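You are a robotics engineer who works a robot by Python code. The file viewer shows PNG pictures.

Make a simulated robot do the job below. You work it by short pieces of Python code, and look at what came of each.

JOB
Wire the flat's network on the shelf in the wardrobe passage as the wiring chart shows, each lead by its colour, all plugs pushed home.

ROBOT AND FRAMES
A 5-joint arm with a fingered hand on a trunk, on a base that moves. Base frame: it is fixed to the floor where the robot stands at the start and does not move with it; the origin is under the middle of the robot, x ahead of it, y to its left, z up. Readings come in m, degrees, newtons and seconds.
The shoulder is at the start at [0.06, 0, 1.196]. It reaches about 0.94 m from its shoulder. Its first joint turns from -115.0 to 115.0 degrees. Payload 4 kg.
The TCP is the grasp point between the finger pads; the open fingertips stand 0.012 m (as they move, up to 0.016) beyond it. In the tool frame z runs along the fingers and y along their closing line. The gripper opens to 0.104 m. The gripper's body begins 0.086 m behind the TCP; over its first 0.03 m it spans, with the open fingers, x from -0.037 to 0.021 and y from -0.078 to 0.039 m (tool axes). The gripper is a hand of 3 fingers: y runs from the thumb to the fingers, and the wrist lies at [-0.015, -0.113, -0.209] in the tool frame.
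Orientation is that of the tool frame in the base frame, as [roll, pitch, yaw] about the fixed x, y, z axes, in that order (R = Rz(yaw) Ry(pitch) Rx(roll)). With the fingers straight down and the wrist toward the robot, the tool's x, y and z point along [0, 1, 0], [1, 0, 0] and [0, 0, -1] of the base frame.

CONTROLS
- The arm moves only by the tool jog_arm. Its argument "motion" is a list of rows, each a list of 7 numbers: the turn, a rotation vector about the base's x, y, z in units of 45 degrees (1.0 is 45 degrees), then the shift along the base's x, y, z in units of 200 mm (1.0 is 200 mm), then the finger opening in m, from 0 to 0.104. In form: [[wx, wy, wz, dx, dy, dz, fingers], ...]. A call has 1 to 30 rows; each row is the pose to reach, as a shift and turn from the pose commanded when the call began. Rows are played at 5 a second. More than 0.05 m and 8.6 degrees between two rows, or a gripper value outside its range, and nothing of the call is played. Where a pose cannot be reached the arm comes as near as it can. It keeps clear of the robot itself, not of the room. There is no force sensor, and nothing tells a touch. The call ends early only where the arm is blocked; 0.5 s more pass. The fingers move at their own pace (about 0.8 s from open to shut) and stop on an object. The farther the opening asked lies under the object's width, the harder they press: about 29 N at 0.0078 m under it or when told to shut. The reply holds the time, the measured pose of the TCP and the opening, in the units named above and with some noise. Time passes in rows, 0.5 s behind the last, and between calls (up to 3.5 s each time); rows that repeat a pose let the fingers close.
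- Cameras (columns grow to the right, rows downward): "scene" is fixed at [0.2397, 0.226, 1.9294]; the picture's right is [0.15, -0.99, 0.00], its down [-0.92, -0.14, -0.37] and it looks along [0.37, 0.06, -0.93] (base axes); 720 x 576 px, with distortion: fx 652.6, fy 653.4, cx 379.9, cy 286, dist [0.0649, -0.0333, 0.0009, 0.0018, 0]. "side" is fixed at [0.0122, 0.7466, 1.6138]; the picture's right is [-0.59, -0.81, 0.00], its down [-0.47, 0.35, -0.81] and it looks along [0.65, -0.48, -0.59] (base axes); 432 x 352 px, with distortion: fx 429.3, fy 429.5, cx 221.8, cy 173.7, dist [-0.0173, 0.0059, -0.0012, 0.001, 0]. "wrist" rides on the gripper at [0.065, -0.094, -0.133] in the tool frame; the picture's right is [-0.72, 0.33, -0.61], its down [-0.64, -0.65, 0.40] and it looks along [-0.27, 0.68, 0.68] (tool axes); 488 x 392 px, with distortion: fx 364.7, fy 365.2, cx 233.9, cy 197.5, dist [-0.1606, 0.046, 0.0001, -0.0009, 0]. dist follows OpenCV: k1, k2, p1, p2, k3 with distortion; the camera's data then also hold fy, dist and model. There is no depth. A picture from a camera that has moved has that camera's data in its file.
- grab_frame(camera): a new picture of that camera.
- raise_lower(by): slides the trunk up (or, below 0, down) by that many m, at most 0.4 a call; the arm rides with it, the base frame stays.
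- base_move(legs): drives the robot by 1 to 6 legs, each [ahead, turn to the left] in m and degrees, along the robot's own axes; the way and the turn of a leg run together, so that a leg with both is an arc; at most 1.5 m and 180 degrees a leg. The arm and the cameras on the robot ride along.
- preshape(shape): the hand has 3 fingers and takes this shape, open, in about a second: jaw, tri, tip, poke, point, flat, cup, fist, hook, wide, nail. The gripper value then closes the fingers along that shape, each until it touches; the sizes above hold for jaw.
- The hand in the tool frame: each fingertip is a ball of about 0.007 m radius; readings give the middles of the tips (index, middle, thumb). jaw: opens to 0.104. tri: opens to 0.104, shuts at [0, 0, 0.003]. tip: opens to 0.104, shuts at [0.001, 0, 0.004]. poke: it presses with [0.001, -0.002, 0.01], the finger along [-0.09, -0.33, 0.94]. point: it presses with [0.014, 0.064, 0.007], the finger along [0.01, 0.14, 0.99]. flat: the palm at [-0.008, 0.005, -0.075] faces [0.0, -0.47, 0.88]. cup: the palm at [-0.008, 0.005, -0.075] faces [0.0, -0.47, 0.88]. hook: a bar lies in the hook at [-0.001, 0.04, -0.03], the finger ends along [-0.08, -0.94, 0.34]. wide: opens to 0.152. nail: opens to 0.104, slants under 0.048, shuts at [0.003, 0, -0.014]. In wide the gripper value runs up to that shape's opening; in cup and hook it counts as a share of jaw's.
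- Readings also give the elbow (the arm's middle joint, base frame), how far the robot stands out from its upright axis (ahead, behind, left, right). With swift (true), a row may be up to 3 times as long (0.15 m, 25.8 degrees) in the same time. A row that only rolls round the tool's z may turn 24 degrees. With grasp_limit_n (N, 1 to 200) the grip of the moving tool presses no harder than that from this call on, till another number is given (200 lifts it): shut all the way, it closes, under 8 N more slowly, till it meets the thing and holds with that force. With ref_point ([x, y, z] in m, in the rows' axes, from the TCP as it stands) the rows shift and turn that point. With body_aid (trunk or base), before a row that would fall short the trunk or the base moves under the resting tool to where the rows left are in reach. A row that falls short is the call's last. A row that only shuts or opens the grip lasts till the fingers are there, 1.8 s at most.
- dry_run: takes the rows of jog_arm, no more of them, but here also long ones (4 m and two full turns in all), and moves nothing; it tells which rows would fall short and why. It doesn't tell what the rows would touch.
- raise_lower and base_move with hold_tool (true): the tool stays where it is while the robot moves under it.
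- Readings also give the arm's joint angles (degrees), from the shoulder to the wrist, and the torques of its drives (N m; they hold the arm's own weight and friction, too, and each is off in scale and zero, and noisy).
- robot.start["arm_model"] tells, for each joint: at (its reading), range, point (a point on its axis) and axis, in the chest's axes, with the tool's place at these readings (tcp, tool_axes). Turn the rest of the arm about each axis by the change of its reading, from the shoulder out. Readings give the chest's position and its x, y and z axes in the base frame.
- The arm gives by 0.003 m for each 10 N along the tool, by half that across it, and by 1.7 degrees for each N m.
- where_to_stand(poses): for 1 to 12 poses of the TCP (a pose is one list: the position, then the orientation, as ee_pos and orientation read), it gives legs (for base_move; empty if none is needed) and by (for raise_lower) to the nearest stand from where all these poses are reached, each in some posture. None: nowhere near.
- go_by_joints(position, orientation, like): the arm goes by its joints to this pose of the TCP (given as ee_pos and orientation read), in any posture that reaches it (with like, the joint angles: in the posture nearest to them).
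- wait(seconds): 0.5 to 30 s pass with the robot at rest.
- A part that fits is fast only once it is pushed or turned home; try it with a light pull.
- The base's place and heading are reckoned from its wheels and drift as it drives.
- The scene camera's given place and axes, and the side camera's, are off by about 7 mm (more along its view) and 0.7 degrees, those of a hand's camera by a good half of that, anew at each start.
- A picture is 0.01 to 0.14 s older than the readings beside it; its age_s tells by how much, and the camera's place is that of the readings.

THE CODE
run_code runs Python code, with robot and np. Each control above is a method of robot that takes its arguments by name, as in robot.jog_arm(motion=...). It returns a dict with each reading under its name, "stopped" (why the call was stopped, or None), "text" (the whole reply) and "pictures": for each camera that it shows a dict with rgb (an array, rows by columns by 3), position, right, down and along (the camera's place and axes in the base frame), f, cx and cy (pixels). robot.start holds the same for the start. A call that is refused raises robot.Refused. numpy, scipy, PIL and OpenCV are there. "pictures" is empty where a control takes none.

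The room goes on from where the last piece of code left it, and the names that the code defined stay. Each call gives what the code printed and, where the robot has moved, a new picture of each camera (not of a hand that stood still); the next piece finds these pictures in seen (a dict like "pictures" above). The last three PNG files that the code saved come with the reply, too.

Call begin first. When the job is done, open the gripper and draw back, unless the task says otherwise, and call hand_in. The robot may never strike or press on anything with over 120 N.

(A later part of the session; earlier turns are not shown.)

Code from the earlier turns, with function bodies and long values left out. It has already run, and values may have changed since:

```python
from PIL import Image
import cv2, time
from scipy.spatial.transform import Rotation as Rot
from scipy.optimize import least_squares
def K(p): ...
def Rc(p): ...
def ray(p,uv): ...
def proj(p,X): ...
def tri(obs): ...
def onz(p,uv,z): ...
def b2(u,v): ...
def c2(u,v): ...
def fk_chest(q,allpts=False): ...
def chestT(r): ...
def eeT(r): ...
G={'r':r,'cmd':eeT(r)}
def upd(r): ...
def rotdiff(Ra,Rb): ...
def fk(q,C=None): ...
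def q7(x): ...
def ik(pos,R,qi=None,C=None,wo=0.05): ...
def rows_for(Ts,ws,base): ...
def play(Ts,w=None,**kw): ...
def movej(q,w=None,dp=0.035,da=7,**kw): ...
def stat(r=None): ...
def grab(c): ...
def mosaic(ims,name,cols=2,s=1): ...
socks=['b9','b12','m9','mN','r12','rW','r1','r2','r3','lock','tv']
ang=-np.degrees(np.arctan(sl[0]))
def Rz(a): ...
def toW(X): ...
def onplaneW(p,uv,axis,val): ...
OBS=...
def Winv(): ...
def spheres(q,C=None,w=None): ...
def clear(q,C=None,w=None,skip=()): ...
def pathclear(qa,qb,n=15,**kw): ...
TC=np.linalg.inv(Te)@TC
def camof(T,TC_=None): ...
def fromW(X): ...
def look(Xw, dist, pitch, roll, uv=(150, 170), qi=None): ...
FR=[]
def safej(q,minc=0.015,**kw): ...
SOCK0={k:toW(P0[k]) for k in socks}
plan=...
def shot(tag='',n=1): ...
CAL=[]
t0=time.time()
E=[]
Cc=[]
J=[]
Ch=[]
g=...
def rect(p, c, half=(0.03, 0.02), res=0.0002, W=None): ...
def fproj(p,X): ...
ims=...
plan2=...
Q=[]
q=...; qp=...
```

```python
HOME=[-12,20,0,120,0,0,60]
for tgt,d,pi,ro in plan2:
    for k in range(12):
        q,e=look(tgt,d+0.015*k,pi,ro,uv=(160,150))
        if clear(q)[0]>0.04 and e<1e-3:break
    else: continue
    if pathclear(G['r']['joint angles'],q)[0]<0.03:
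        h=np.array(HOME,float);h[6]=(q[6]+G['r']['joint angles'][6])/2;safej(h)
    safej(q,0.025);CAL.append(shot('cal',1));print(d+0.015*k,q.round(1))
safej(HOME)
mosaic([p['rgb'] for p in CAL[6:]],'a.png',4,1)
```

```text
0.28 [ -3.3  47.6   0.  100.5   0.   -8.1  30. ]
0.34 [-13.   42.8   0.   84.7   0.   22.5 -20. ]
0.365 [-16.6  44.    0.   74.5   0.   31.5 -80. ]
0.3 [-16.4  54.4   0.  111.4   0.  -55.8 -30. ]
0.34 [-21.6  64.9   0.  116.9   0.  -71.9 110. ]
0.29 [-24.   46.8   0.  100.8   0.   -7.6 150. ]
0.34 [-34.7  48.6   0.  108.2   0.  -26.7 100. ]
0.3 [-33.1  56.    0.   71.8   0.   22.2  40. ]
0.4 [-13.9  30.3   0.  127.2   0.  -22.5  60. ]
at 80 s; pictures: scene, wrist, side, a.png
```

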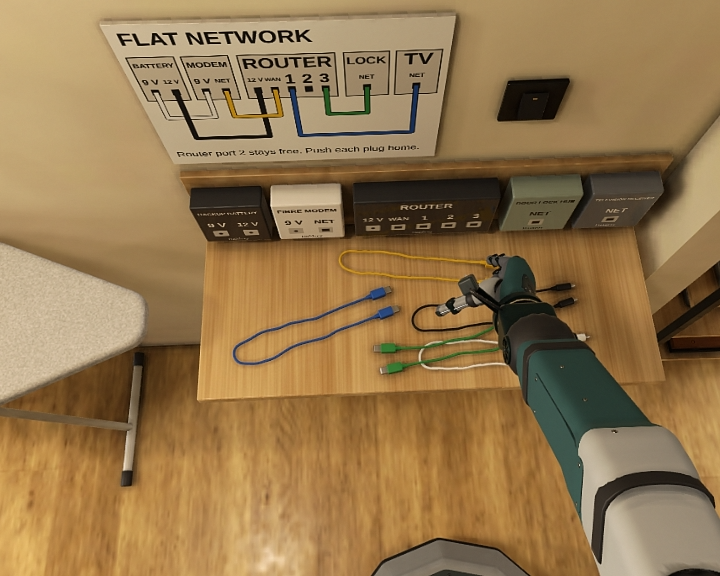

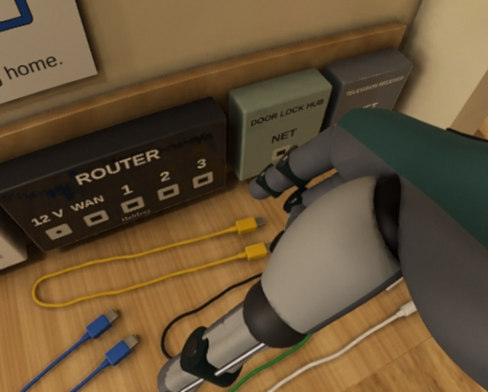

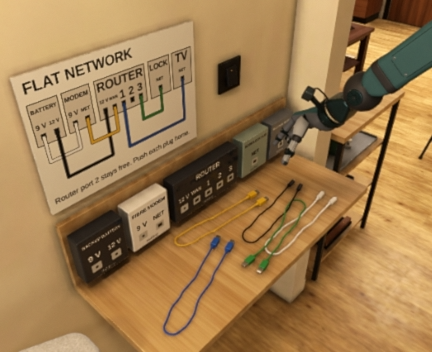

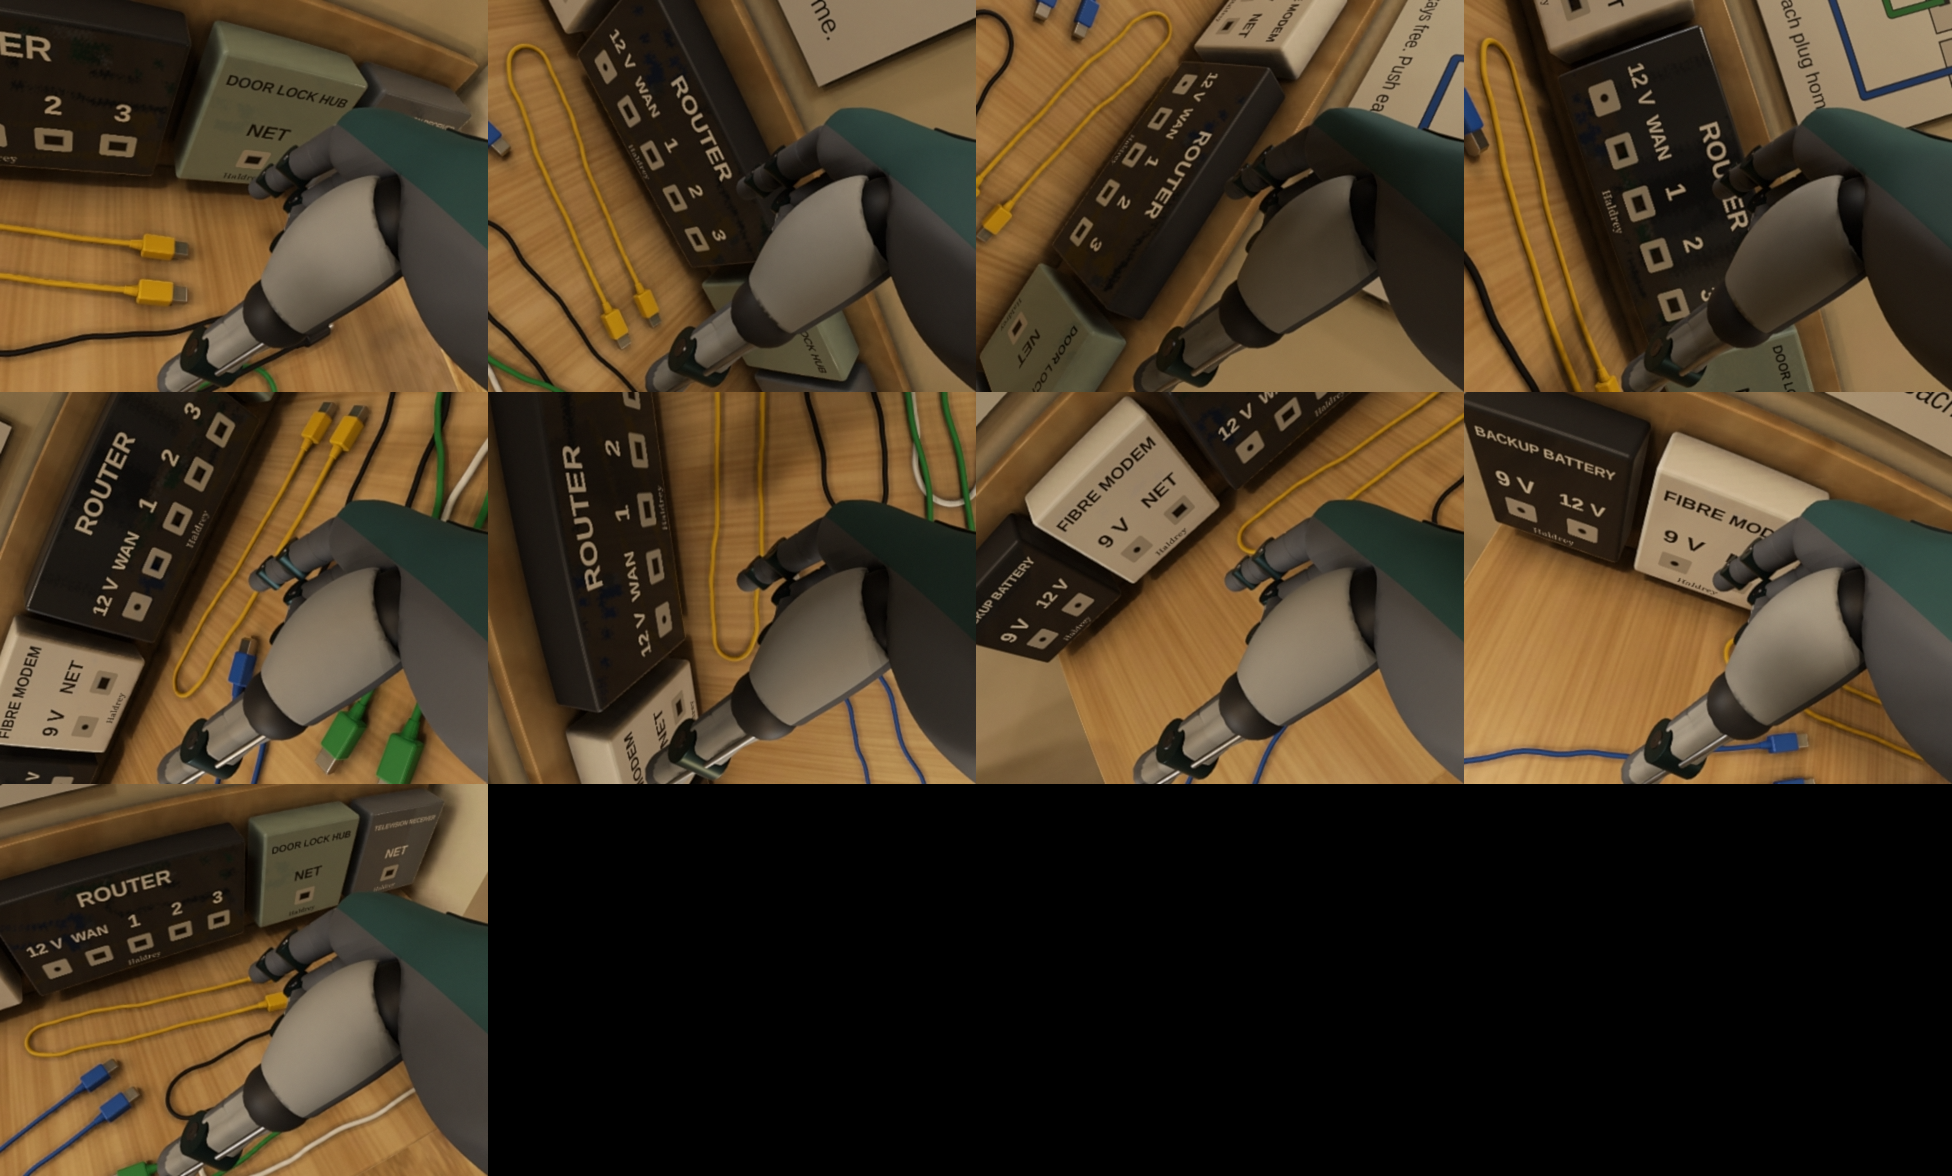

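```python
ROUND={'b9','b12','m9','r12'}
def tmpl(k,res,half=(0.0115,0.0095)):
    nx=int(2*half[0]/res)//2*2+1;ny=int(2*half[1]/res)//2*2+1;s=4
    gx,gy=np.meshgrid((np.arange(nx*s)-(nx*s-1)/2)*res/s,(np.arange(ny*s)-(ny*s-1)/2)*res/s)
    hole=(gx**2+gy**2<0.00325**2) if k in ROUND else (abs(gx)<0.0065)&(abs(gy)<0.00435)
    t=cv2.resize((~hole).astype(np.float32),(nx,ny),interpolation=cv2.INTER_AREA)
    return cv2.GaussianBlur(t,(0,0),0.0006/res)
def detect(p,k,c,search=0.008,W=None,res=0.0002):
    W=G['W'] if W is None else W
    uv=fproj(p,W[:3,:3]@c+W[:3,3])[0];H,Wd=p['rgb'].shape[:2]
    if not(12<uv[0]<Wd-12 and 12<uv[1]<H-12) or ((W[:3,:3]@c+W[:3,3]-p['position'])@p['along'])<0.05:return None
    im=rect(p,c,(0.0115+search,0.0095+search),res,W).astype(np.float32).mean(2)
    t=tmpl(k,res);m=cv2.matchTemplate(im,t,cv2.TM_CCOEFF_NORMED)
    _,mx,_,(x,y)=cv2.minMaxLoc(m)
    if not(0<x<m.shape[1]-1 and 0<y<m.shape[0]-1):return None
    dx=0.5*(m[y,x-1]-m[y,x+1])/(m[y,x-1]-2*m[y,x]+m[y,x+1]);dy=0.5*(m[y-1,x]-m[y+1,x])/(m[y-1,x]-2*m[y,x]+m[y+1,x])
    ox=(x+dx+(t.shape[1]-1)/2-(im.shape[1]-1)/2)*res;oy=(y+dy+(t.shape[0]-1)/2-(im.shape[0]-1)/2)*res
    X=np.array([c[0],c[1]-ox,c[2]-oy])
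    return fproj(p,W[:3,:3]@X+W[:3,3])[0],mx,X
SK={k:np.array([0.806,SOCK0[k][1]-0.008,0.867]) for k in socks}
OB=[]
for i,p in enumerate(CAL):
    s=''
    for k in socks:
        d=detect(p,k,SK[k],0.012)
        if d and d[1]>0.88: OB.append((i,k,d[0]));s+=' %s %.2f (%.1f,%.1f)'%(k,d[1],*((d[2]-SK[k])[1:]*1e3))
    print(i,s)
def camT(p):
    M=np.eye(4);R=Rc(p);U,_,Vt=np.linalg.svd(R);M[:3,:3]=U@Vt;M[:3,3]=p['position'];return M
def se3(x):
    M=np.eye(4);M[:3,:3]=Rot.from_rotvec(x[:3]).as_matrix();M[:3,3]=x[3:6];return M
def withT(p,M):
    p=dict(p);p.update(position=M[:3,3].copy(),right=M[:3,0].copy(),down=M[:3,1].copy(),along=M[:3,2].copy());return p
TCn=TC.copy();TCn[:3,3]=[0.065,-0.094,-0.133]
src={'cam':lambda p:camT(p),'ee':lambda p:p['ee']@TCn,'fk':lambda p:chestT(p['r'])@fk_chest(p['r']['joint angles'])@TCn,'cmd':lambda p:p['cmd']@TCn}
for name,fn in src.items():
    Ms=[fn(p) for p in CAL]
    def f(x):
        D=se3(x[:6]);R=Rz(ang+x[6]);out=[]
        for i,k,uv in OB:
            X=R@np.array([x[7],x[9+socks.index(k)],x[8]]);out+=list(fproj(withT(CAL[i],Ms[i]@D),X)[0]-uv)
        return np.array(out)
    s=least_squares(f,np.r_[np.zeros(7),0.806,0.867,[SK[k][1] for k in socks]],loss='soft_l1',x_scale='jac')
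    print(name,'rms',np.sqrt(np.mean(s.fun**2)),np.degrees(s.x[:3]),s.x[3:6],s.x[6:])
```

```text
0  b9 1.00 (3.5,-2.8) b12 1.00 (4.0,-2.0)
1  b12 1.00 (0.7,-2.0) m9 1.00 (1.3,-0.9) mN 1.00 (1.9,-0.1) r1 0.99 (5.8,2.2)
2  mN 1.00 (-0.6,-1.6) r12 1.00 (-1.0,-0.7) rW 1.00 (-0.9,-0.2) r1 1.00 (-0.2,0.2) r2 1.00 (0.7,0.8) r3 0.99 (2.0,1.2) lock 0.99 (6.0,2.4)
3  rW 1.00 (-2.0,1.3) r1 1.00 (-1.6,1.7) r2 1.00 (-0.8,2.1) r3 1.00 (0.3,2.5) tv 0.98 (8.3,4.8)
4  r2 1.00 (-5.8,-0.6) r3 1.00 (-5.4,-0.2) lock 0.99 (-3.4,1.1) tv 0.99 (-0.5,2.5)
5  lock 0.99 (-8.2,1.3) tv 0.99 (-7.0,3.1)
6  r2 1.00 (-3.9,3.5) r3 0.99 (-2.8,3.9) lock 0.99 (0.5,5.1)
7  r12 0.99 (-0.2,7.0) rW 0.99 (0.4,7.7) r1 0.99 (1.4,8.3) r2 0.99 (2.5,9.1) r3 0.98 (4.0,9.7)
8  mN 0.98 (1.1,2.8) r12 0.97 (1.0,4.5) rW 0.98 (1.1,5.3) r1 0.98 (1.8,6.2) r2 0.98 (2.5,7.1) r3 0.98 (3.6,7.9) lock 0.99 (6.8,9.9)
9  r12 1.00 (3.2,1.2) rW 1.00 (3.2,1.4) r1 0.99 (3.7,1.5) r2 1.00 (4.2,1.7) r3 0.99 (5.1,1.7)
10  m9 0.99 (2.4,-5.7) mN 0.99 (1.6,-5.3) r12 0.99 (0.5,-4.7) rW 1.00 (0.1,-4.3) r1 1.00 (0.1,-4.1) r2 0.99 (0.3,-3.8) r3 0.99 (1.0,-3.4)
11  mN 0.98 (5.6,-7.8) r12 0.99 (3.0,-6.3) rW 0.99 (2.1,-5.7) r1 0.99 (1.8,-4.9) r2 0.99 (1.8,-4.1)
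12  b9 0.98 (4.4,-6.4) b12 0.99 (3.9,-5.7) m9 0.99 (3.6,-4.6) mN 0.99 (3.5,-3.8) r12 0.99 (3.6,-2.7) rW 0.99 (4.0,-2.0)
13  b9 0.99 (3.2,-1.6) b12 0.99 (3.3,-0.3) m9 0.99 (4.2,1.5)
14  r12 0.99 (-1.8,-0.3) rW 0.99 (-2.3,0.3) r1 0.99 (-2.3,0.8) r2 0.99 (-2.2,1.5) r3 0.99 (-1.8,2.0) lock 0.98 (-0.3,3.4) tv 0.97 (0.9,5.1)
cam rms 0.5861208836588744 [ 0.4665 -0.0958  0.0808] [-0.0017  0.0045 -0.0047] [ 0.796   0.8103  0.8641  0.4297  0.3757  0.2947  0.241   0.1555  0.1097  0.0636  0.0176 -0.0285 -0.142  -0.2768]
ee rms 0.6393854847592277 [ 0.0348  0.2291 -0.0459] [-0.0036  0.0019 -0.0063] [ 0.8347  0.8101  0.8652  0.4306  0.3768  0.296   0.2416  0.155   0.109   0.063   0.0169 -0.0292 -0.1429 -0.2783]
fk rms 0.44455852536535345 [0.3181 0.0643 0.0477] [-0.003   0.0033 -0.0048] [ 0.7174  0.8098  0.8659  0.4297  0.3755  0.2944  0.2404  0.1545  0.1086  0.0625  0.0166 -0.0293 -0.1423 -0.2772]
cmd rms 0.42418484119196004 [ 0.3826 -0.0147  0.1984] [-0.0023  0.0038 -0.0051] [ 0.6976  0.8088  0.865   0.432   0.3778  0.2968  0.2431  0.157   0.1111  0.0652  0.0192 -0.0267 -0.1396 -0.2746]
at 80 s; pictures: none, as the robot has not moved
```

```python
def avgT(Ts,ws):
    ws=np.array(ws,float)/sum(ws);M=np.eye(4);M[:3,3]=sum(w*T[:3,3] for w,T in zip(ws,Ts))
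    M[:3,:3]=Rot.from_matrix([T[:3,:3] for T in Ts]).mean(ws).as_matrix();return M
Dc=np.mean([np.r_[Rot.from_matrix((np.linalg.inv(p['ee'])@camT(p))[:3,:3]).as_rotvec(),(np.linalg.inv(p['ee'])@camT(p))[:3,3]] for p in CAL],0);TCg=se3(Dc);print(TCg)
def toolsrc(p): return [p['ee'],camT(p)@np.linalg.inv(TCg),chestT(p['r'])@fk_chest(p['r']['joint angles']),p['cmd']]
print('mean offs vs ee',[np.mean([toolsrc(p)[j][:3,3]-p['ee'][:3,3] for p in CAL],0) for j in range(4)])
print('std vs cmd',[np.std([toolsrc(p)[j][:3,3]-p['cmd'][:3,3] for p in CAL],0) for j in range(4)])
for ws in [(1,1,0,0),(1,1,2,0),(1,1,2,2),(1,1,2,4),(0,0,1,1)]:
    Ms=[avgT(toolsrc(p),ws)@TCn for p in CAL]
    def f(x):
        D=se3(x[:6]);R=Rz(ang+x[6]);out=[]
        for i,k,uv in OB:
            X=R@np.array([x[7],x[9+socks.index(k)],x[8]]);out+=list(fproj(withT(CAL[i],Ms[i]@D),X)[0]-uv)
        return np.array(out)
    s=least_squares(f,np.r_[np.zeros(7),0.806,0.867,[SK[k][1] for k in socks]],loss='soft_l1',x_scale='jac')
    print(ws,'rms',np.sqrt(np.mean(s.fun**2)),np.degrees(s.x[:3]),s.x[3:6],s.x[6:])
WS=(1,1,2,2)
# full BA with per-view pose noise
Ms=[avgT(toolsrc(p),WS) for p in CAL];n=len(CAL)
def f(x):
    D=TCn@se3(x[:6]);R=Rz(ang+x[6]);out=[];e=x[20:].reshape(n,6)
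    ps=[withT(CAL[i],Ms[i]@se3(e[i])@D) for i in range(n)]
    for i,k,uv in OB:
        X=R@np.array([x[7],x[9+socks.index(k)],x[8]]);out+=list((fproj(ps[i],X)[0]-uv)/0.08)
    return np.r_[out,(e/np.array([.001]*3+[.0005]*3)).ravel()]
s=least_squares(f,np.r_[s.x,np.zeros(6*n)],loss='soft_l1',x_scale='jac')
print('px rms',np.sqrt(np.mean(s.fun[:2*len(OB)]**2))*.08,np.degrees(s.x[:3]),s.x[3:6],s.x[6:20]);print(s.x[20:].reshape(n,6).std(0))
cov=np.linalg.inv(s.jac.T@s.jac);print('sd',np.sqrt(np.diag(cov))[:10])
TC=TCn@se3(s.x[:6]);print(TC)
G['W'][:3,:3]=Rz(ang+s.x[6]);W0=G['W'].copy();SK={k:np.array([s.x[7],s.x[9+i],s.x[8]]) for i,k in enumerate(socks)}
CALc=[withT(CAL[i],Ms[i]@se3(s.x[20:].reshape(n,6)[i])@TC) for i in range(n)]
im=cv2.resize(CAL[3]['rgb'],None,fx=3,fy=3,interpolation=cv2.INTER_CUBIC)
for M,col in((TC,(0,255,0)),(TCn,(255,0,0))):
  for ft in np.array(CAL[3]['r']['fingertips'])[[0,2]]:
    pc=camof(np.eye(4),M);uv=fproj(pc,ft)[0];d=np.linalg.norm(ft-M[:3,3]);cv2.circle(im,tuple(((uv+.5)*3-.5).round().astype(int)),int(3*365*.007/d),col,1)
Image.fromarray(im[400:,300:1100]).save('a.png')
```

```text
[[-0.7194 -0.6408 -0.2678  0.0642]
 [ 0.3263 -0.6523  0.6841 -0.0938]
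 [-0.6131  0.4048  0.6784 -0.1325]
 [ 0.      0.      0.      1.    ]]
mean offs vs ee [array([0., 0., 0.]), array([ 0.    , -0.    , -0.0002]), array([-0.0001, -0.0022,  0.0008]), array([-0.0011, -0.0004, -0.    ])]
std vs cmd [array([0.0009, 0.0008, 0.0006]), array([0.0007, 0.0007, 0.0008]), array([0.0004, 0.0004, 0.0005]), array([0., 0., 0.])]
(1, 1, 0, 0) rms 0.45601295221377064 [0.3335 0.0083 0.0328] [-0.0023  0.0037 -0.0051] [ 0.8015  0.8101  0.8647  0.4303  0.3763  0.2955  0.2415  0.1554  0.1095  0.0635  0.0174 -0.0286 -0.1423 -0.2773]
(1, 1, 2, 0) rms 0.2793954555336096 [0.3149 0.0442 0.0374] [-0.0027  0.0035 -0.0049] [ 0.7574  0.81    0.8653  0.43    0.3759  0.295   0.2409  0.155   0.109   0.063   0.017  -0.029  -0.1422 -0.2772]
(1, 1, 2, 2) rms 0.25271205689092296 [0.3401 0.0279 0.0901] [-0.0026  0.0036 -0.005 ] [ 0.7377  0.8096  0.8652  0.4307  0.3766  0.2956  0.2417  0.1557  0.1097  0.0637  0.0178 -0.0282 -0.1414 -0.2764]
(1, 1, 2, 4) rms 0.27342843950154444 [0.3527 0.0185 0.1167] [-0.0025  0.0037 -0.005 ] [ 0.7279  0.8094  0.8651  0.431   0.3769  0.2959  0.242   0.156   0.1101  0.0641  0.0181 -0.0278 -0.1409 -0.2759]
(0, 0, 1, 1) rms 0.36208850226318334 [0.3544 0.0308 0.1197] [-0.0027  0.0036 -0.0049] [ 0.7117  0.8093  0.8654  0.4308  0.3766  0.2956  0.2417  0.1557  0.1098  0.0638  0.0178 -0.0281 -0.141  -0.276 ]
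px rms 0.019332047716075308 [0.3423 0.0154 0.0792] [-0.0025  0.0036 -0.005 ] [ 0.7327  0.8096  0.8652  0.4307  0.3767  0.2958  0.2417  0.1557  0.1097  0.0637  0.0177 -0.0283 -0.1412 -0.2761]
[0.0003 0.0003 0.0005 0.0002 0.0002 0.0002]
sd [0.0009 0.0009 0.0007 0.0003 0.0003 0.0005 0.0518 0.0005 0.0005 0.0009]
[[-0.72   -0.6409 -0.266   0.0659]
 [ 0.3245 -0.6497  0.6875 -0.1005]
 [-0.6135  0.4087  0.6758 -0.1334]
 [ 0.      0.      0.      1.    ]]
at 80 s; pictures: a.png
```

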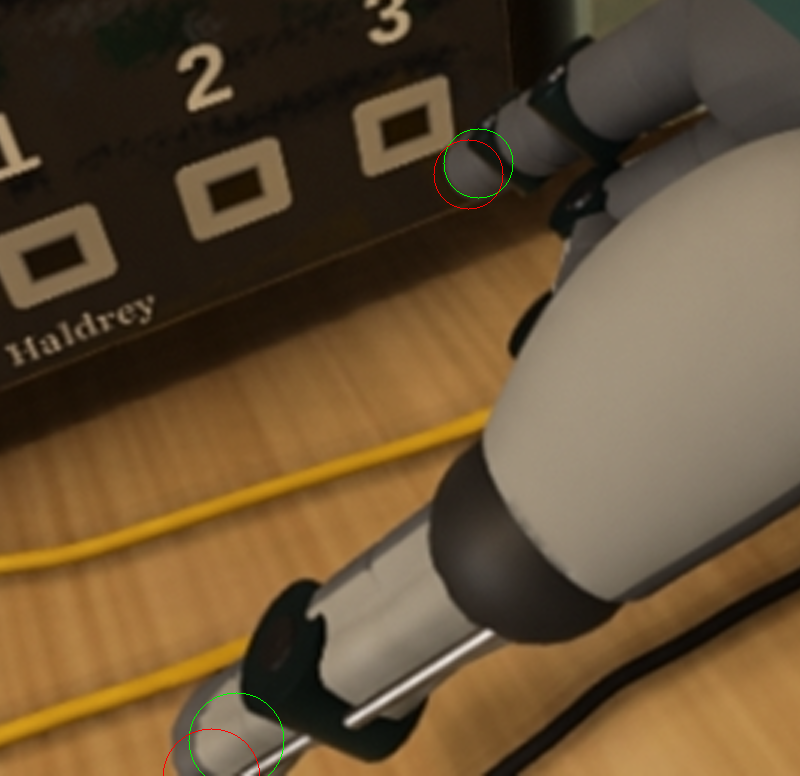

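```python
def corr(p):
    if 'ee' in p: return withT(p,avgT(toolsrc(p),WS)@TC)
    return withT(p,camT(p)@np.linalg.inv(TCg)@TC)
def top(p,c,half=(0.04,0.04),res=0.0002,W=None):
    # ortho view from above: image right=-v, up=+u
    W=G['W'] if W is None else W
    nx=int(2*half[0]/res)+1;ny=int(2*half[1]/res)+1
    gx,gy=np.meshgrid((np.arange(nx)-(nx-1)/2)*res,(np.arange(ny)-(ny-1)/2)*res)
    X=np.stack([c[0]-gy,c[1]-gx,np.full(gx.shape,c[2])],-1).reshape(-1,3)@W[:3,:3].T+W[:3,3]
    uv=fproj(p,X).reshape(ny,nx,2).astype(np.float32)
    return cv2.remap(p['rgb'],uv[...,0],uv[...,1],cv2.INTER_CUBIC)
PL=[corr(p) for p in FR[:4]]
def hp(i):
    i=i.astype(np.float32).mean(2);i=cv2.GaussianBlur(i,(0,0),1.5)-cv2.GaussianBlur(i,(0,0),10);return (i-i.mean())/i.std()
for a,b,c in[(CALc[12],CALc[13],(0.76,0.36)),(CALc[0],CALc[13],(0.75,0.40)),(PL[2],PL[3],(0.61,0.21)),(PL[0],CALc[6],(0.78,-0.09)),(PL[0],PL[1],(0.75,-0.15))]:
    zs=np.arange(0.795,0.815,0.0005);sc=[(hp(top(a,(*c,z),(.02,.015),.0004))*hp(top(b,(*c,z),(.02,.015),.0004))).mean() for z in zs];print(zs[np.argmax(sc)],max(sc))
ims=[top(p,(0.735,-0.06,0.815),(0.04,0.04),0.00016) for p in (PL[0],CALc[6],CALc[7],CALc[10])]+[top(p,(0.69,-0.19,0.811),(0.04,0.04),0.00016) for p in (PL[0],PL[1])]+[top(p,(0.685,0.14,0.815),(0.04,0.04),0.00016) for p in (PL[2],PL[3])]
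mosaic(ims,'a.png',4)
```

```text
0.7999999999999995 0.94881386
0.8144999999999979 0.17400613
0.795 0.9143869
0.8094999999999984 0.6428823
0.8034999999999991 0.21566188
at 80 s; pictures: a.png
```

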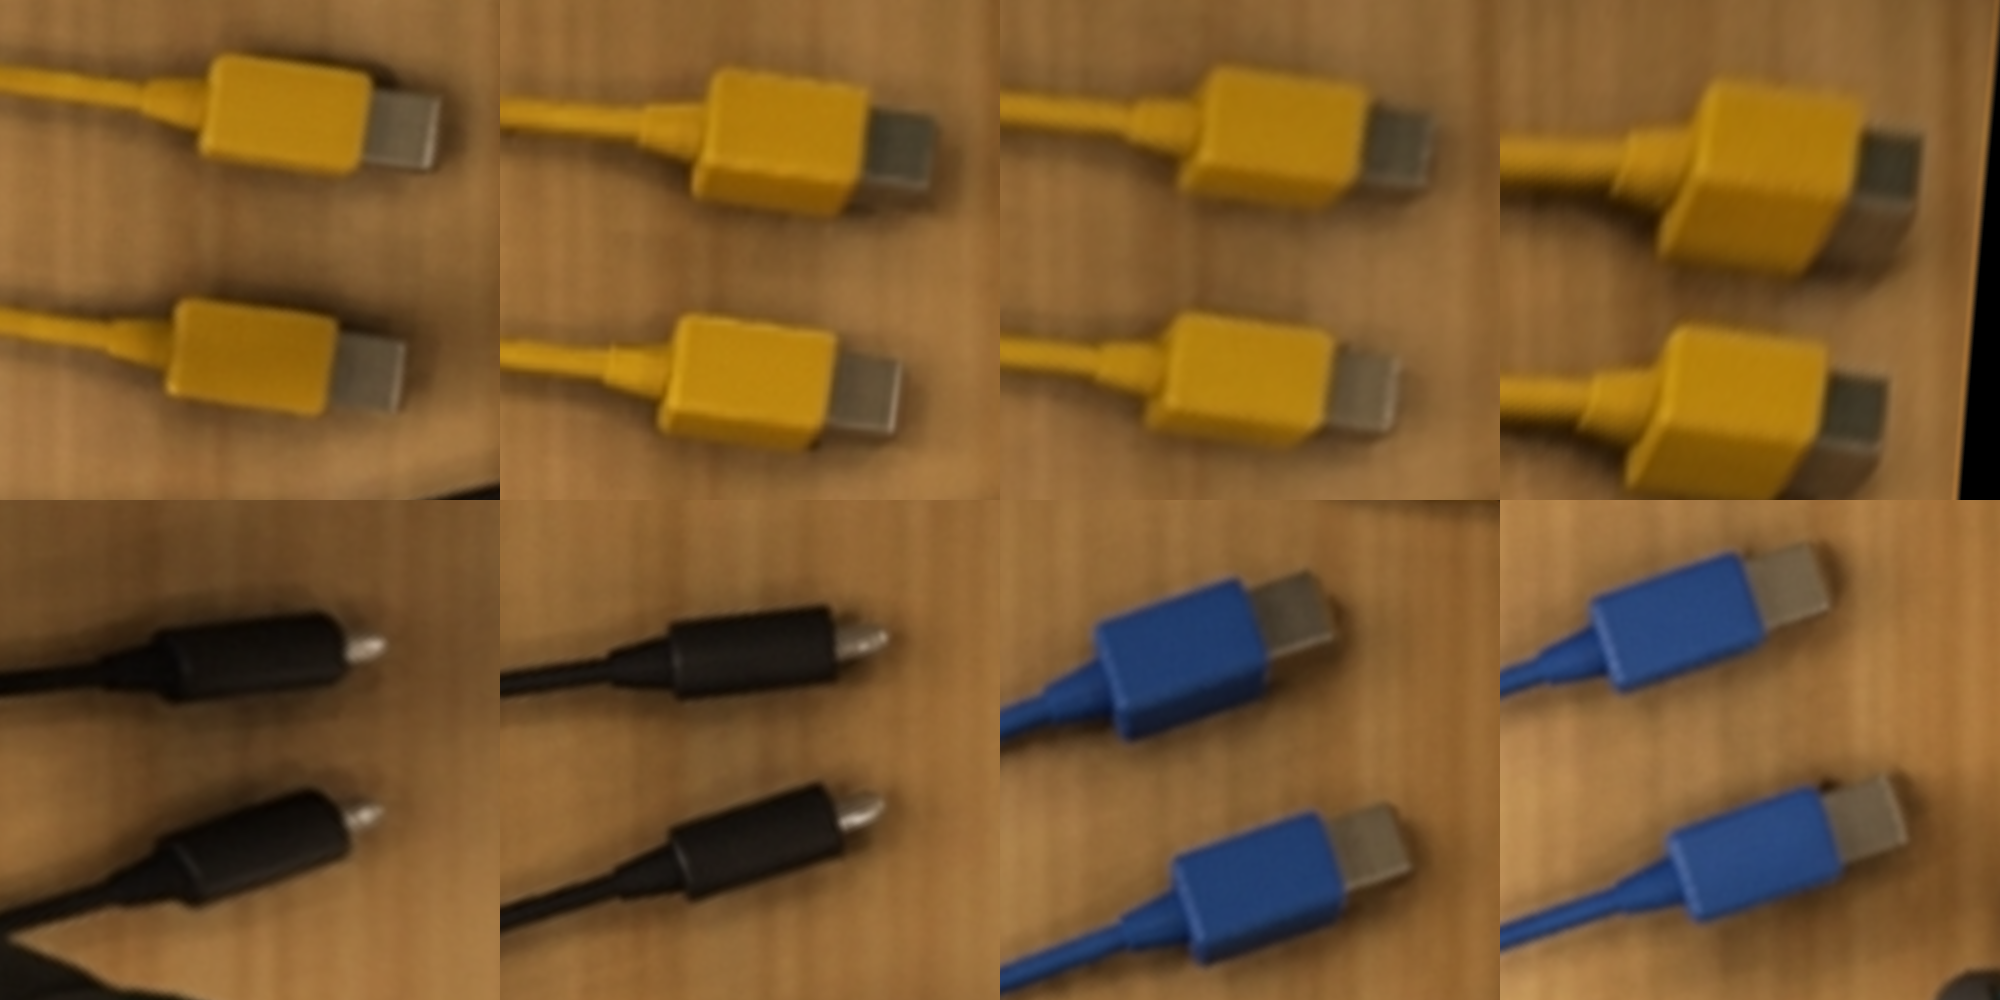

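```python
ZS=0.800;UF=SK['r1'][0];ZK=SK['r1'][2]
OBS['shelf']=([0.52,-0.35,0.77],[0.9,0.475,ZS]);OBS['boxes']=([UF,-0.335,0.83],[0.9,0.462,0.967]);OBS['pillar']=([0.73,-0.5,0],[1.2,-0.355,3])
HM=np.zeros((392,488),np.uint8)
cv2.fillPoly(HM,[np.array([(150,392),(155,365),(185,322),(240,290),(262,245),(278,205),(245,200),(243,178),(285,140),(330,118),(350,103),(410,108),(488,128),(488,392),(455,392),(400,282),(305,345),(250,365),(240,392)])],1)
def visible(p,c,half,W,mask=HM):
    g=np.array([[c[0],c[1]+a*half[0],c[2]+b*half[1]] for a in(-1,-.5,0,.5,1) for b in(-1,0,1)])@W[:3,:3].T+W[:3,3]
    if (((g-p['position'])@p['along'])<0.04).any():return False
    uv=fproj(p,g)
    if (uv<3).any() or (uv[:,0]>484).any() or (uv[:,1]>388).any():return False
    return mask is None or not mask[uv[:,1].astype(int),uv[:,0].astype(int)].any()
res=0.0004;cen=np.array([UF,0.065,0.9]);half=(0.405,0.075)
acc=0;wsum=0
for p in CALc:
    im=rect(p,cen,half,res).astype(np.float32);pm=dict(p);m=np.zeros((392,488,3),np.uint8);m[4:-4,4:-4]=255;m[HM>0]=0;pm['rgb']=m
    w=(rect(pm,cen,half,res)[...,0]>250).astype(np.float32)
    ny,nx=w.shape;gx,gy=np.meshgrid((np.arange(nx)-(nx-1)/2)*res,(np.arange(ny)-(ny-1)/2)*res)
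    cp=np.linalg.inv(W0)[:3,:3]@p['position'];d=np.sqrt((cp[0]-UF)**2+(cp[1]-cen[1]+gx)**2+(cp[2]-cen[2]+gy)**2)
    w*=((UF-cp[0])/d**2)**4;acc=acc+im*w[...,None];wsum=wsum+w
ORT=(acc/np.maximum(wsum,1e-6)[...,None]).clip(0,255).astype(np.uint8)
Image.fromarray((ORT*1.5).clip(0,255).astype(np.uint8)).save('a.png');print(ORT.shape,G['r']['stands out'])
```

```text
(375, 2026, 3) [0.656, 0.286, 0.326, 0.326]
at 80 s; pictures: none, as the robot has not moved
```

View /workdir/runs/start0/a.png

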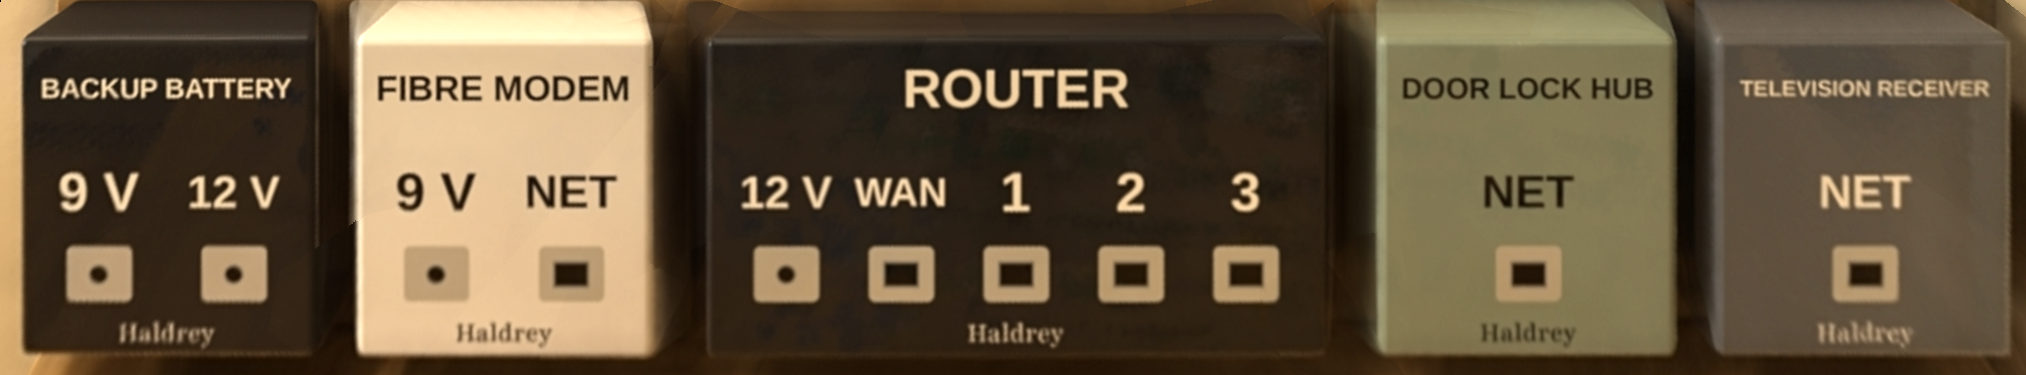

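```python
def px2w(x,y): return np.array([UF,cen[1]-(x-1012.5)*0.0004,cen[2]-(y-187)*0.0004])
PAT=[]
def addpat(name,x,y,hx,hy):
    PAT.append(dict(name=name,c=px2w(x,y),half=(hx*0.0004,hy*0.0004),t=ORT[y-hy:y+hy+1,x-hx:x+hx+1].astype(np.float32).mean(2)))
for k in socks:
    x=int(round(1012.5-(SK[k][1]-cen[1])/0.0004));y=int(round(187-(ZK-cen[2])/0.0004))
    addpat('P'+k,x,y,40,35);addpat('L'+k,x,192,50 if k not in('r1','r2','r3') else 28,27)
for x in(80,165,250,418,502,590,950,1016,1085,1445,1528,1612,1785,1865,1950): addpat('T%d'%x,x,89,44,22 if not 900<x<1200 else 28)
for x in(166,503,1015,1528,1865): addpat('H%d'%x,x,332,52,15)
def matchpat(p,P,W,search,mask=HM):
    if not visible(p,P['c'],P['half'],W,mask):return None
    res=0.0004;s=int(search/res);t=P['t']
    im=rect(p,P['c'],(((t.shape[1]-1)/2+s+.01)*res,((t.shape[0]-1)/2+s+.01)*res),res,W).astype(np.float32).mean(2)
    m=cv2.matchTemplate(im,t,cv2.TM_CCOEFF_NORMED);_,mx,_,(x,y)=cv2.minMaxLoc(m)
    if not(0<x<m.shape[1]-1 and 0<y<m.shape[0]-1):return None
    dx=0.5*(m[y,x-1]-m[y,x+1])/(m[y,x-1]-2*m[y,x]+m[y,x+1]);dy=0.5*(m[y-1,x]-m[y+1,x])/(m[y-1,x]-2*m[y,x]+m[y+1,x])
    X=P['c']-np.array([0,(x+dx-s)*res,(y+dy-s)*res])
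    return fproj(p,W[:3,:3]@X+W[:3,3])[0],mx
def localize(ps,W=None,search=0.02,sig=(0.002,0.002,0.03,0.03,0.03,0.003),thr=0.85,mask=HM,verbose=True):
    # returns wall->odometry transform that explains the pictures
    if isinstance(ps,dict):ps=[ps]
    Wp=(G['W'] if W is None else W).copy();W=Wp.copy()
    piv=np.eye(4);piv[:3,3]=np.mean([(np.linalg.inv(Wp)@np.r_[p['position'],1])[:3] for p in ps],0);pivi=np.linalg.inv(piv);x0=np.zeros(6)
    for it,(se,th) in enumerate([(search,0.7),(0.005,thr-0.05),(0.002,thr)]):
        ob=[(p,P,m[0]) for p in ps for P in PAT for m in [matchpat(p,P,W,se,mask)] if m and m[1]>th]
        if len(ob)<2: print('localize: too few',it,len(ob));return None
        def f(x):
            Wx=Wp@piv@se3(x)@pivi
            return np.r_[np.concatenate([(fproj(p,Wx[:3,:3]@P['c']+Wx[:3,3])[0]-uv)/(0.15 if it else 1.0) for p,P,uv in ob]),x/np.array(sig)]
        if it==0:
            s=least_squares(f,x0,loss='soft_l1',x_scale=np.array(sig));x0=s.x
        s=least_squares(f,x0,loss='cauchy',f_scale=2,x_scale=np.array(sig));x0=s.x;W=Wp@piv@se3(s.x)@pivi
    if verbose: print('loc n',len(ob),'rms px %.2f'%(np.sqrt(np.mean(s.fun[:-6]**2))*.15),'rot',np.degrees(s.x[:3]).round(2),'shift mm',(s.x[3:]*1e3).round(1),[o[1]['name'] for o in ob] if verbose>1 else '')
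    return W
for p in [corr(c) for c in CAL[::3]]+PL[:1]+PL[3:]: localize(p)
# plug models: frame x forward (nose), z up, origin body centre
DIM=dict(L=0.025,Wd=0.016,H=0.013,nl=0.012,nw=0.0117,nh=0.008,rL=0.026,rR=0.006,pl=0.009,pR=0.00275)
def boxpts(x0,x1,w,h,r=0.0):
    if r==0: return np.array([[x,y,z] for x in(x0,x1) for y in(-w/2,w/2) for z in(-h/2,h/2)])
    ds=np.array([[a,b,c] for a in(-1,0,1) for b in(-1,0,1) for c in(-1,0,1) if (a,b,c)!=(0,0,0)],float);ds/=np.linalg.norm(ds,axis=1)[:,None]
    return (boxpts(x0+r,x1-r,w-2*r,h-2*r)[:,None]+r*ds[None]).reshape(-1,3)
def cyl(xs,rs,n=24):
    a=np.arange(n)*2*np.pi/n;return np.concatenate([np.stack([np.full(n,x),r*np.cos(a),r*np.sin(a)],1) for x,r in zip(xs,rs)])
def parts(kind,D=None):
    D=D or DIM
    if kind=='box':
        L=D['L'];return {'body':boxpts(-L/2,L/2,D['Wd'],D['H'],0.0015),'nose':boxpts(L/2,L/2+D['nl'],D['nw'],D['nh'],0.0005),'boot':cyl([-L/2,-L/2-0.010],[0.004,0.0028])}
    L=D['rL'];return {'body':cyl([-L/2,-L/2+.0007,L/2-.0007,L/2],[D['rR']-.0007,D['rR'],D['rR'],D['rR']-.0007]),'nose':cyl([L/2,L/2+D['pl']-.003,L/2+D['pl']-.001,L/2+D['pl']],[D['pR'],D['pR'],D['pR']*.7,D['pR']*.3]),'boot':cyl([-L/2,-L/2-0.010],[0.0045,0.0025])}
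def hull(p,T,pts):
    uv=fproj(p,pts@T[:3,:3].T+T[:3,3]).astype(np.float32);return uv[cv2.convexHull(uv,returnPoints=False)[:,0]].astype(float)
def overlay(p,Ts,kind,c=None,half=45,s=6,extra=None,gain=1.3):
    if not isinstance(Ts,list):Ts=[Ts]
    c=fproj(p,Ts[0][:3,3])[0] if c is None else np.array(c,float);c=np.round(c)
    M=np.array([[s,0,-(c[0]-half)*s],[0,s,-(c[1]-half)*s]],float)
    im=cv2.warpAffine((p['rgb']*gain).clip(0,255).astype(np.uint8),M,(2*half*s,2*half*s),flags=cv2.INTER_CUBIC)
    tr=lambda h:((h@M[:,:2].T+M[:,2])*16).round().astype(np.int32)
    for T,col in zip(Ts,[(255,0,255),(0,255,255),(255,255,255)]):
        for n,pts in parts(kind).items(): cv2.polylines(im,[tr(hull(p,T,pts))],True,col,1,cv2.LINE_AA,4)
    for h,col in (extra or []): cv2.polylines(im,[tr(h)],True,col,1,cv2.LINE_AA,4)
    return im
def plugT(u,v,hd,kind='box',z=None,W=None):
    T=np.eye(4);T[:3,:3]=Rz(hd);T[:3,3]=[u,v,(ZS+(DIM['H']/2 if kind=='box' else DIM['rR'])) if z is None else z];return (G['W'] if W is None else W)@T
Ty=plugT(0.735+(250-115)*.00016,-0.06-(285-250)*.00016,-96.5)
mosaic([overlay(p,Ty,'box',half=35,s=7) for p in (PL[0],CALc[6],CALc[7],CALc[10])],'a.png',4)
```

```text
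loc n 10 rms px 0.01 rot [-0.    0.02  0.03] shift mm [ 0.2 -0.1  0.1] 
loc n 16 rms px 0.03 rot [0.   0.04 0.01] shift mm [ 0.3  0.4 -0.2] 
loc n 6 rms px 0.02 rot [0.04 0.01 0.03] shift mm [ 0.1 -0.   0. ] 
loc n 10 rms px 0.02 rot [0.01 0.   0.02] shift mm [ 0.4 -0.1 -0.1] 
loc n 16 rms px 0.03 rot [0.02 0.06 0.05] shift mm [ 0.6 -0.2 -0.3] 
localize: too few 0 1
localize: too few 0 0
at 80 s; pictures: a.png
```

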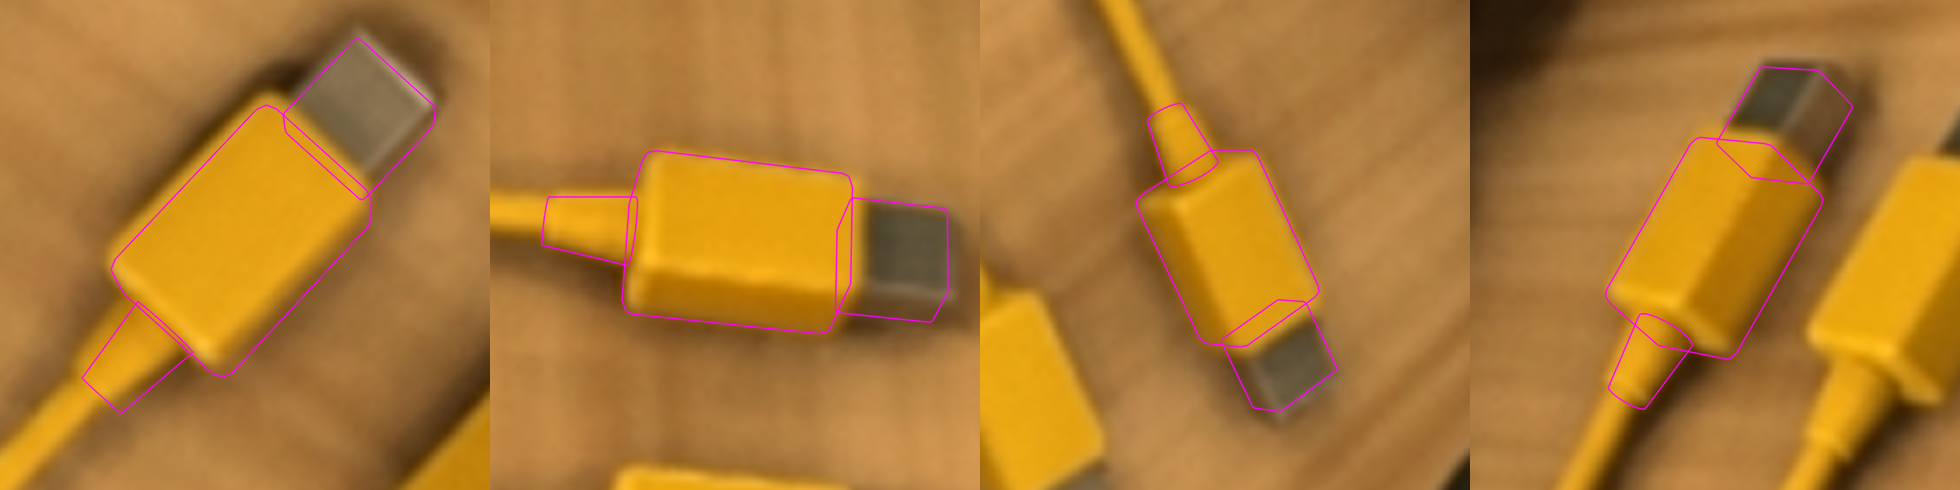

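```python
from scipy.ndimage import map_coordinates
def samples(p,T,kind,D=None,step=1.5,use=('body','nose')):
    PT=parts(kind,D);H={};out=[]
    for n,pts in PT.items():
        uv=fproj(p,pts@T[:3,:3].T+T[:3,3]).astype(np.float32);idx=cv2.convexHull(uv,returnPoints=False)[:,0];H[n]=(idx,uv[idx])
    cx=(np.linalg.inv(T)@np.r_[p['position'],1])[0];L=(D or DIM)['L' if kind=='box' else 'rL']
    for n in use:
        idx,h=H[n];cen_=h.mean(0)
        for i in range(len(idx)):
            a,b=h[i],h[(i+1)%len(idx)];l=np.linalg.norm(b-a)
            if l<2.0:continue
            nr=np.array([(b-a)[1],-(b-a)[0]])/l
            if nr@(a-cen_)<0:nr=-nr
            m=max(1,int(l/step))
            for t in (np.arange(m)+.5)/m:
                x=a+(b-a)*t;ins=lambda k,mg:cv2.pointPolygonTest(H[k][1].reshape(-1,1,2),(float(x[0]),float(x[1])),True)>-mg
                if n=='body' and ins('boot',1.5):continue
                if n=='body' and cx>L/2 and ins('nose',1):continue
                if n=='nose' and ins('body',1.5):continue
                out.append((n,idx[i],idx[(i+1)%len(idx)],t,x,nr))
    return out
def edgesearch(p,S,rng,mask=None):
    im=p['rgb'].astype(np.float32);ts=np.arange(-rng-1,rng+1.01,0.25);res=[]
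    if not S:return res
    XY=np.array([s[4][None]+ts[:,None]*s[5][None] for s in S])
    V=np.stack([map_coordinates(im[...,c],[XY[...,1],XY[...,0]],order=3,mode='nearest') for c in range(3)],-1)
    Gm=np.linalg.norm(V[:,4:]-V[:,:-4],axis=2);tt=ts[2:-2]
    for s,g in zip(S,Gm):
        x=s[4]
        if not(2<x[0]<im.shape[1]-3 and 2<x[1]<im.shape[0]-3):continue
        if mask is not None and mask[int(round(x[1])),int(round(x[0]))]:continue
        pk=[i for i in range(1,len(g)-1) if g[i]>=g[i-1] and g[i]>g[i+1] and g[i]>5]
        if not pk:continue
        i=max(pk,key=lambda i:g[i]*np.exp(-0.5*(tt[i]/(rng*0.8))**2))
        d=tt[i]+0.25*0.5*(g[i-1]-g[i+1])/(g[i-1]-2*g[i]+g[i+1])
        res.append((s,x+d*s[5],min(1,g[i]/15)))
    return res
def edgeres(p,T,kind,E,D=None):
    if not E:return np.zeros(0)
    PT=parts(kind,D);X=np.array([PT[s[0]][s[1]]*(1-s[3])+PT[s[0]][s[2]]*s[3] for s,_,_ in E])
    uv=fproj(p,X@T[:3,:3].T+T[:3,3]);return np.sum((uv-np.array([e[1] for e in E]))*np.array([e[0][5] for e in E]),1)*np.array([e[2] for e in E])
def fitplug(ps,T,kind,sig,rngs=(4,3,2,1.5),masks=None,use=('body','nose'),verbose=True):
    # sig: prior sd of (roll,pitch,yaw,x,y,z) in the plug frame
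    if isinstance(ps,dict):ps=[ps]
    masks=masks or [None]*len(ps);x=np.zeros(6);sig=np.array(sig,float)
    for rng in rngs:
        Es=[edgesearch(p,samples(p,T@se3(x),kind,use=use),rng,m) for p,m in zip(ps,masks)]
        f=lambda x:np.r_[np.concatenate([edgeres(p,T@se3(x),kind,E) for p,E in zip(ps,Es)])/(0.25*rng+0.1),x/sig]
        x=least_squares(f,x,loss='soft_l1' if rng>2 else 'cauchy',x_scale=sig).x
    r_=np.concatenate([edgeres(p,T@se3(x),kind,E) for p,E in zip(ps,Es)])
    if verbose:print('fit n',len(r_),'med px %.2f'%np.median(abs(r_)),'d deg',np.degrees(x[:3]).round(1),'mm',(x[3:]*1e3).round(2))
    return T@se3(x)
def inW(T):
    M=Winv()@T;e=Rot.from_matrix(M[:3,:3]).as_euler('xyz',degrees=True);return 'uvz %s rpy %s'%(M[:3,3].round(4),e.round(1))
DIM['L']=0.026;DIM['nl']=0.012
views=[CALc[6],CALc[7],CALc[8],CALc[10]]
Ty2=plugT(0.735-(357-250)*.00016,-0.06-(255-250)*.00016,-97.5)
Tys=[fitplug(views,T,'box',[.02,.02,.1,.003,.003,.003]) for T in(Ty,Ty2)]
keys=['L','Wd','H','nl','nw','nh']
for rng in(2,1.5):
    Es=[[edgesearch(p,samples(p,T,'box'),rng) for p in views] for T in Tys]
    def f(x):
        D=dict(DIM);D.update(zip(keys,x[12:]));return np.concatenate([edgeres(p,Tys[j]@se3(x[6*j:6*j+6]),'box',Es[j][i],D) for j in(0,1) for i,p in enumerate(views)])/0.4
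    s=least_squares(f,np.r_[np.zeros(12),[DIM[k] for k in keys]],loss='cauchy',x_scale='jac');DIM.update(zip(keys,s.x[12:]));Tys=[Tys[j]@se3(s.x[6*j:6*j+6]) for j in(0,1)]
    print(s.x[12:],[inW(T) for T in Tys],np.median(abs(s.fun))*.4)
mosaic([overlay(p,T,'box',half=30,s=8) for T in Tys for p in views],'a.png',4)
```

```text
fit n 260 med px 0.16 d deg [ 0.2  0.1 -1.4] mm [0.91 0.13 0.03]
fit n 226 med px 0.20 d deg [ 0.1  0.5 -0.4] mm [ 0.26 -0.94  0.08]
[0.0257 0.0155 0.0127 0.0119 0.0124 0.0077] ['uvz [ 0.7562 -0.0664  0.8074] rpy [ -5.8   0.8 -98.1]', 'uvz [ 0.7166 -0.0608  0.8073] rpy [ -4.2   1.1 -97.9]'] 0.1431864222298307
[0.0257 0.0155 0.0126 0.0119 0.0126 0.0074] ['uvz [ 0.7562 -0.0664  0.8074] rpy [ -5.5   0.6 -98.1]', 'uvz [ 0.7166 -0.0608  0.8074] rpy [ -4.9   0.6 -98.1]'] 0.14088578138663244
at 80 s; pictures: a.png
```

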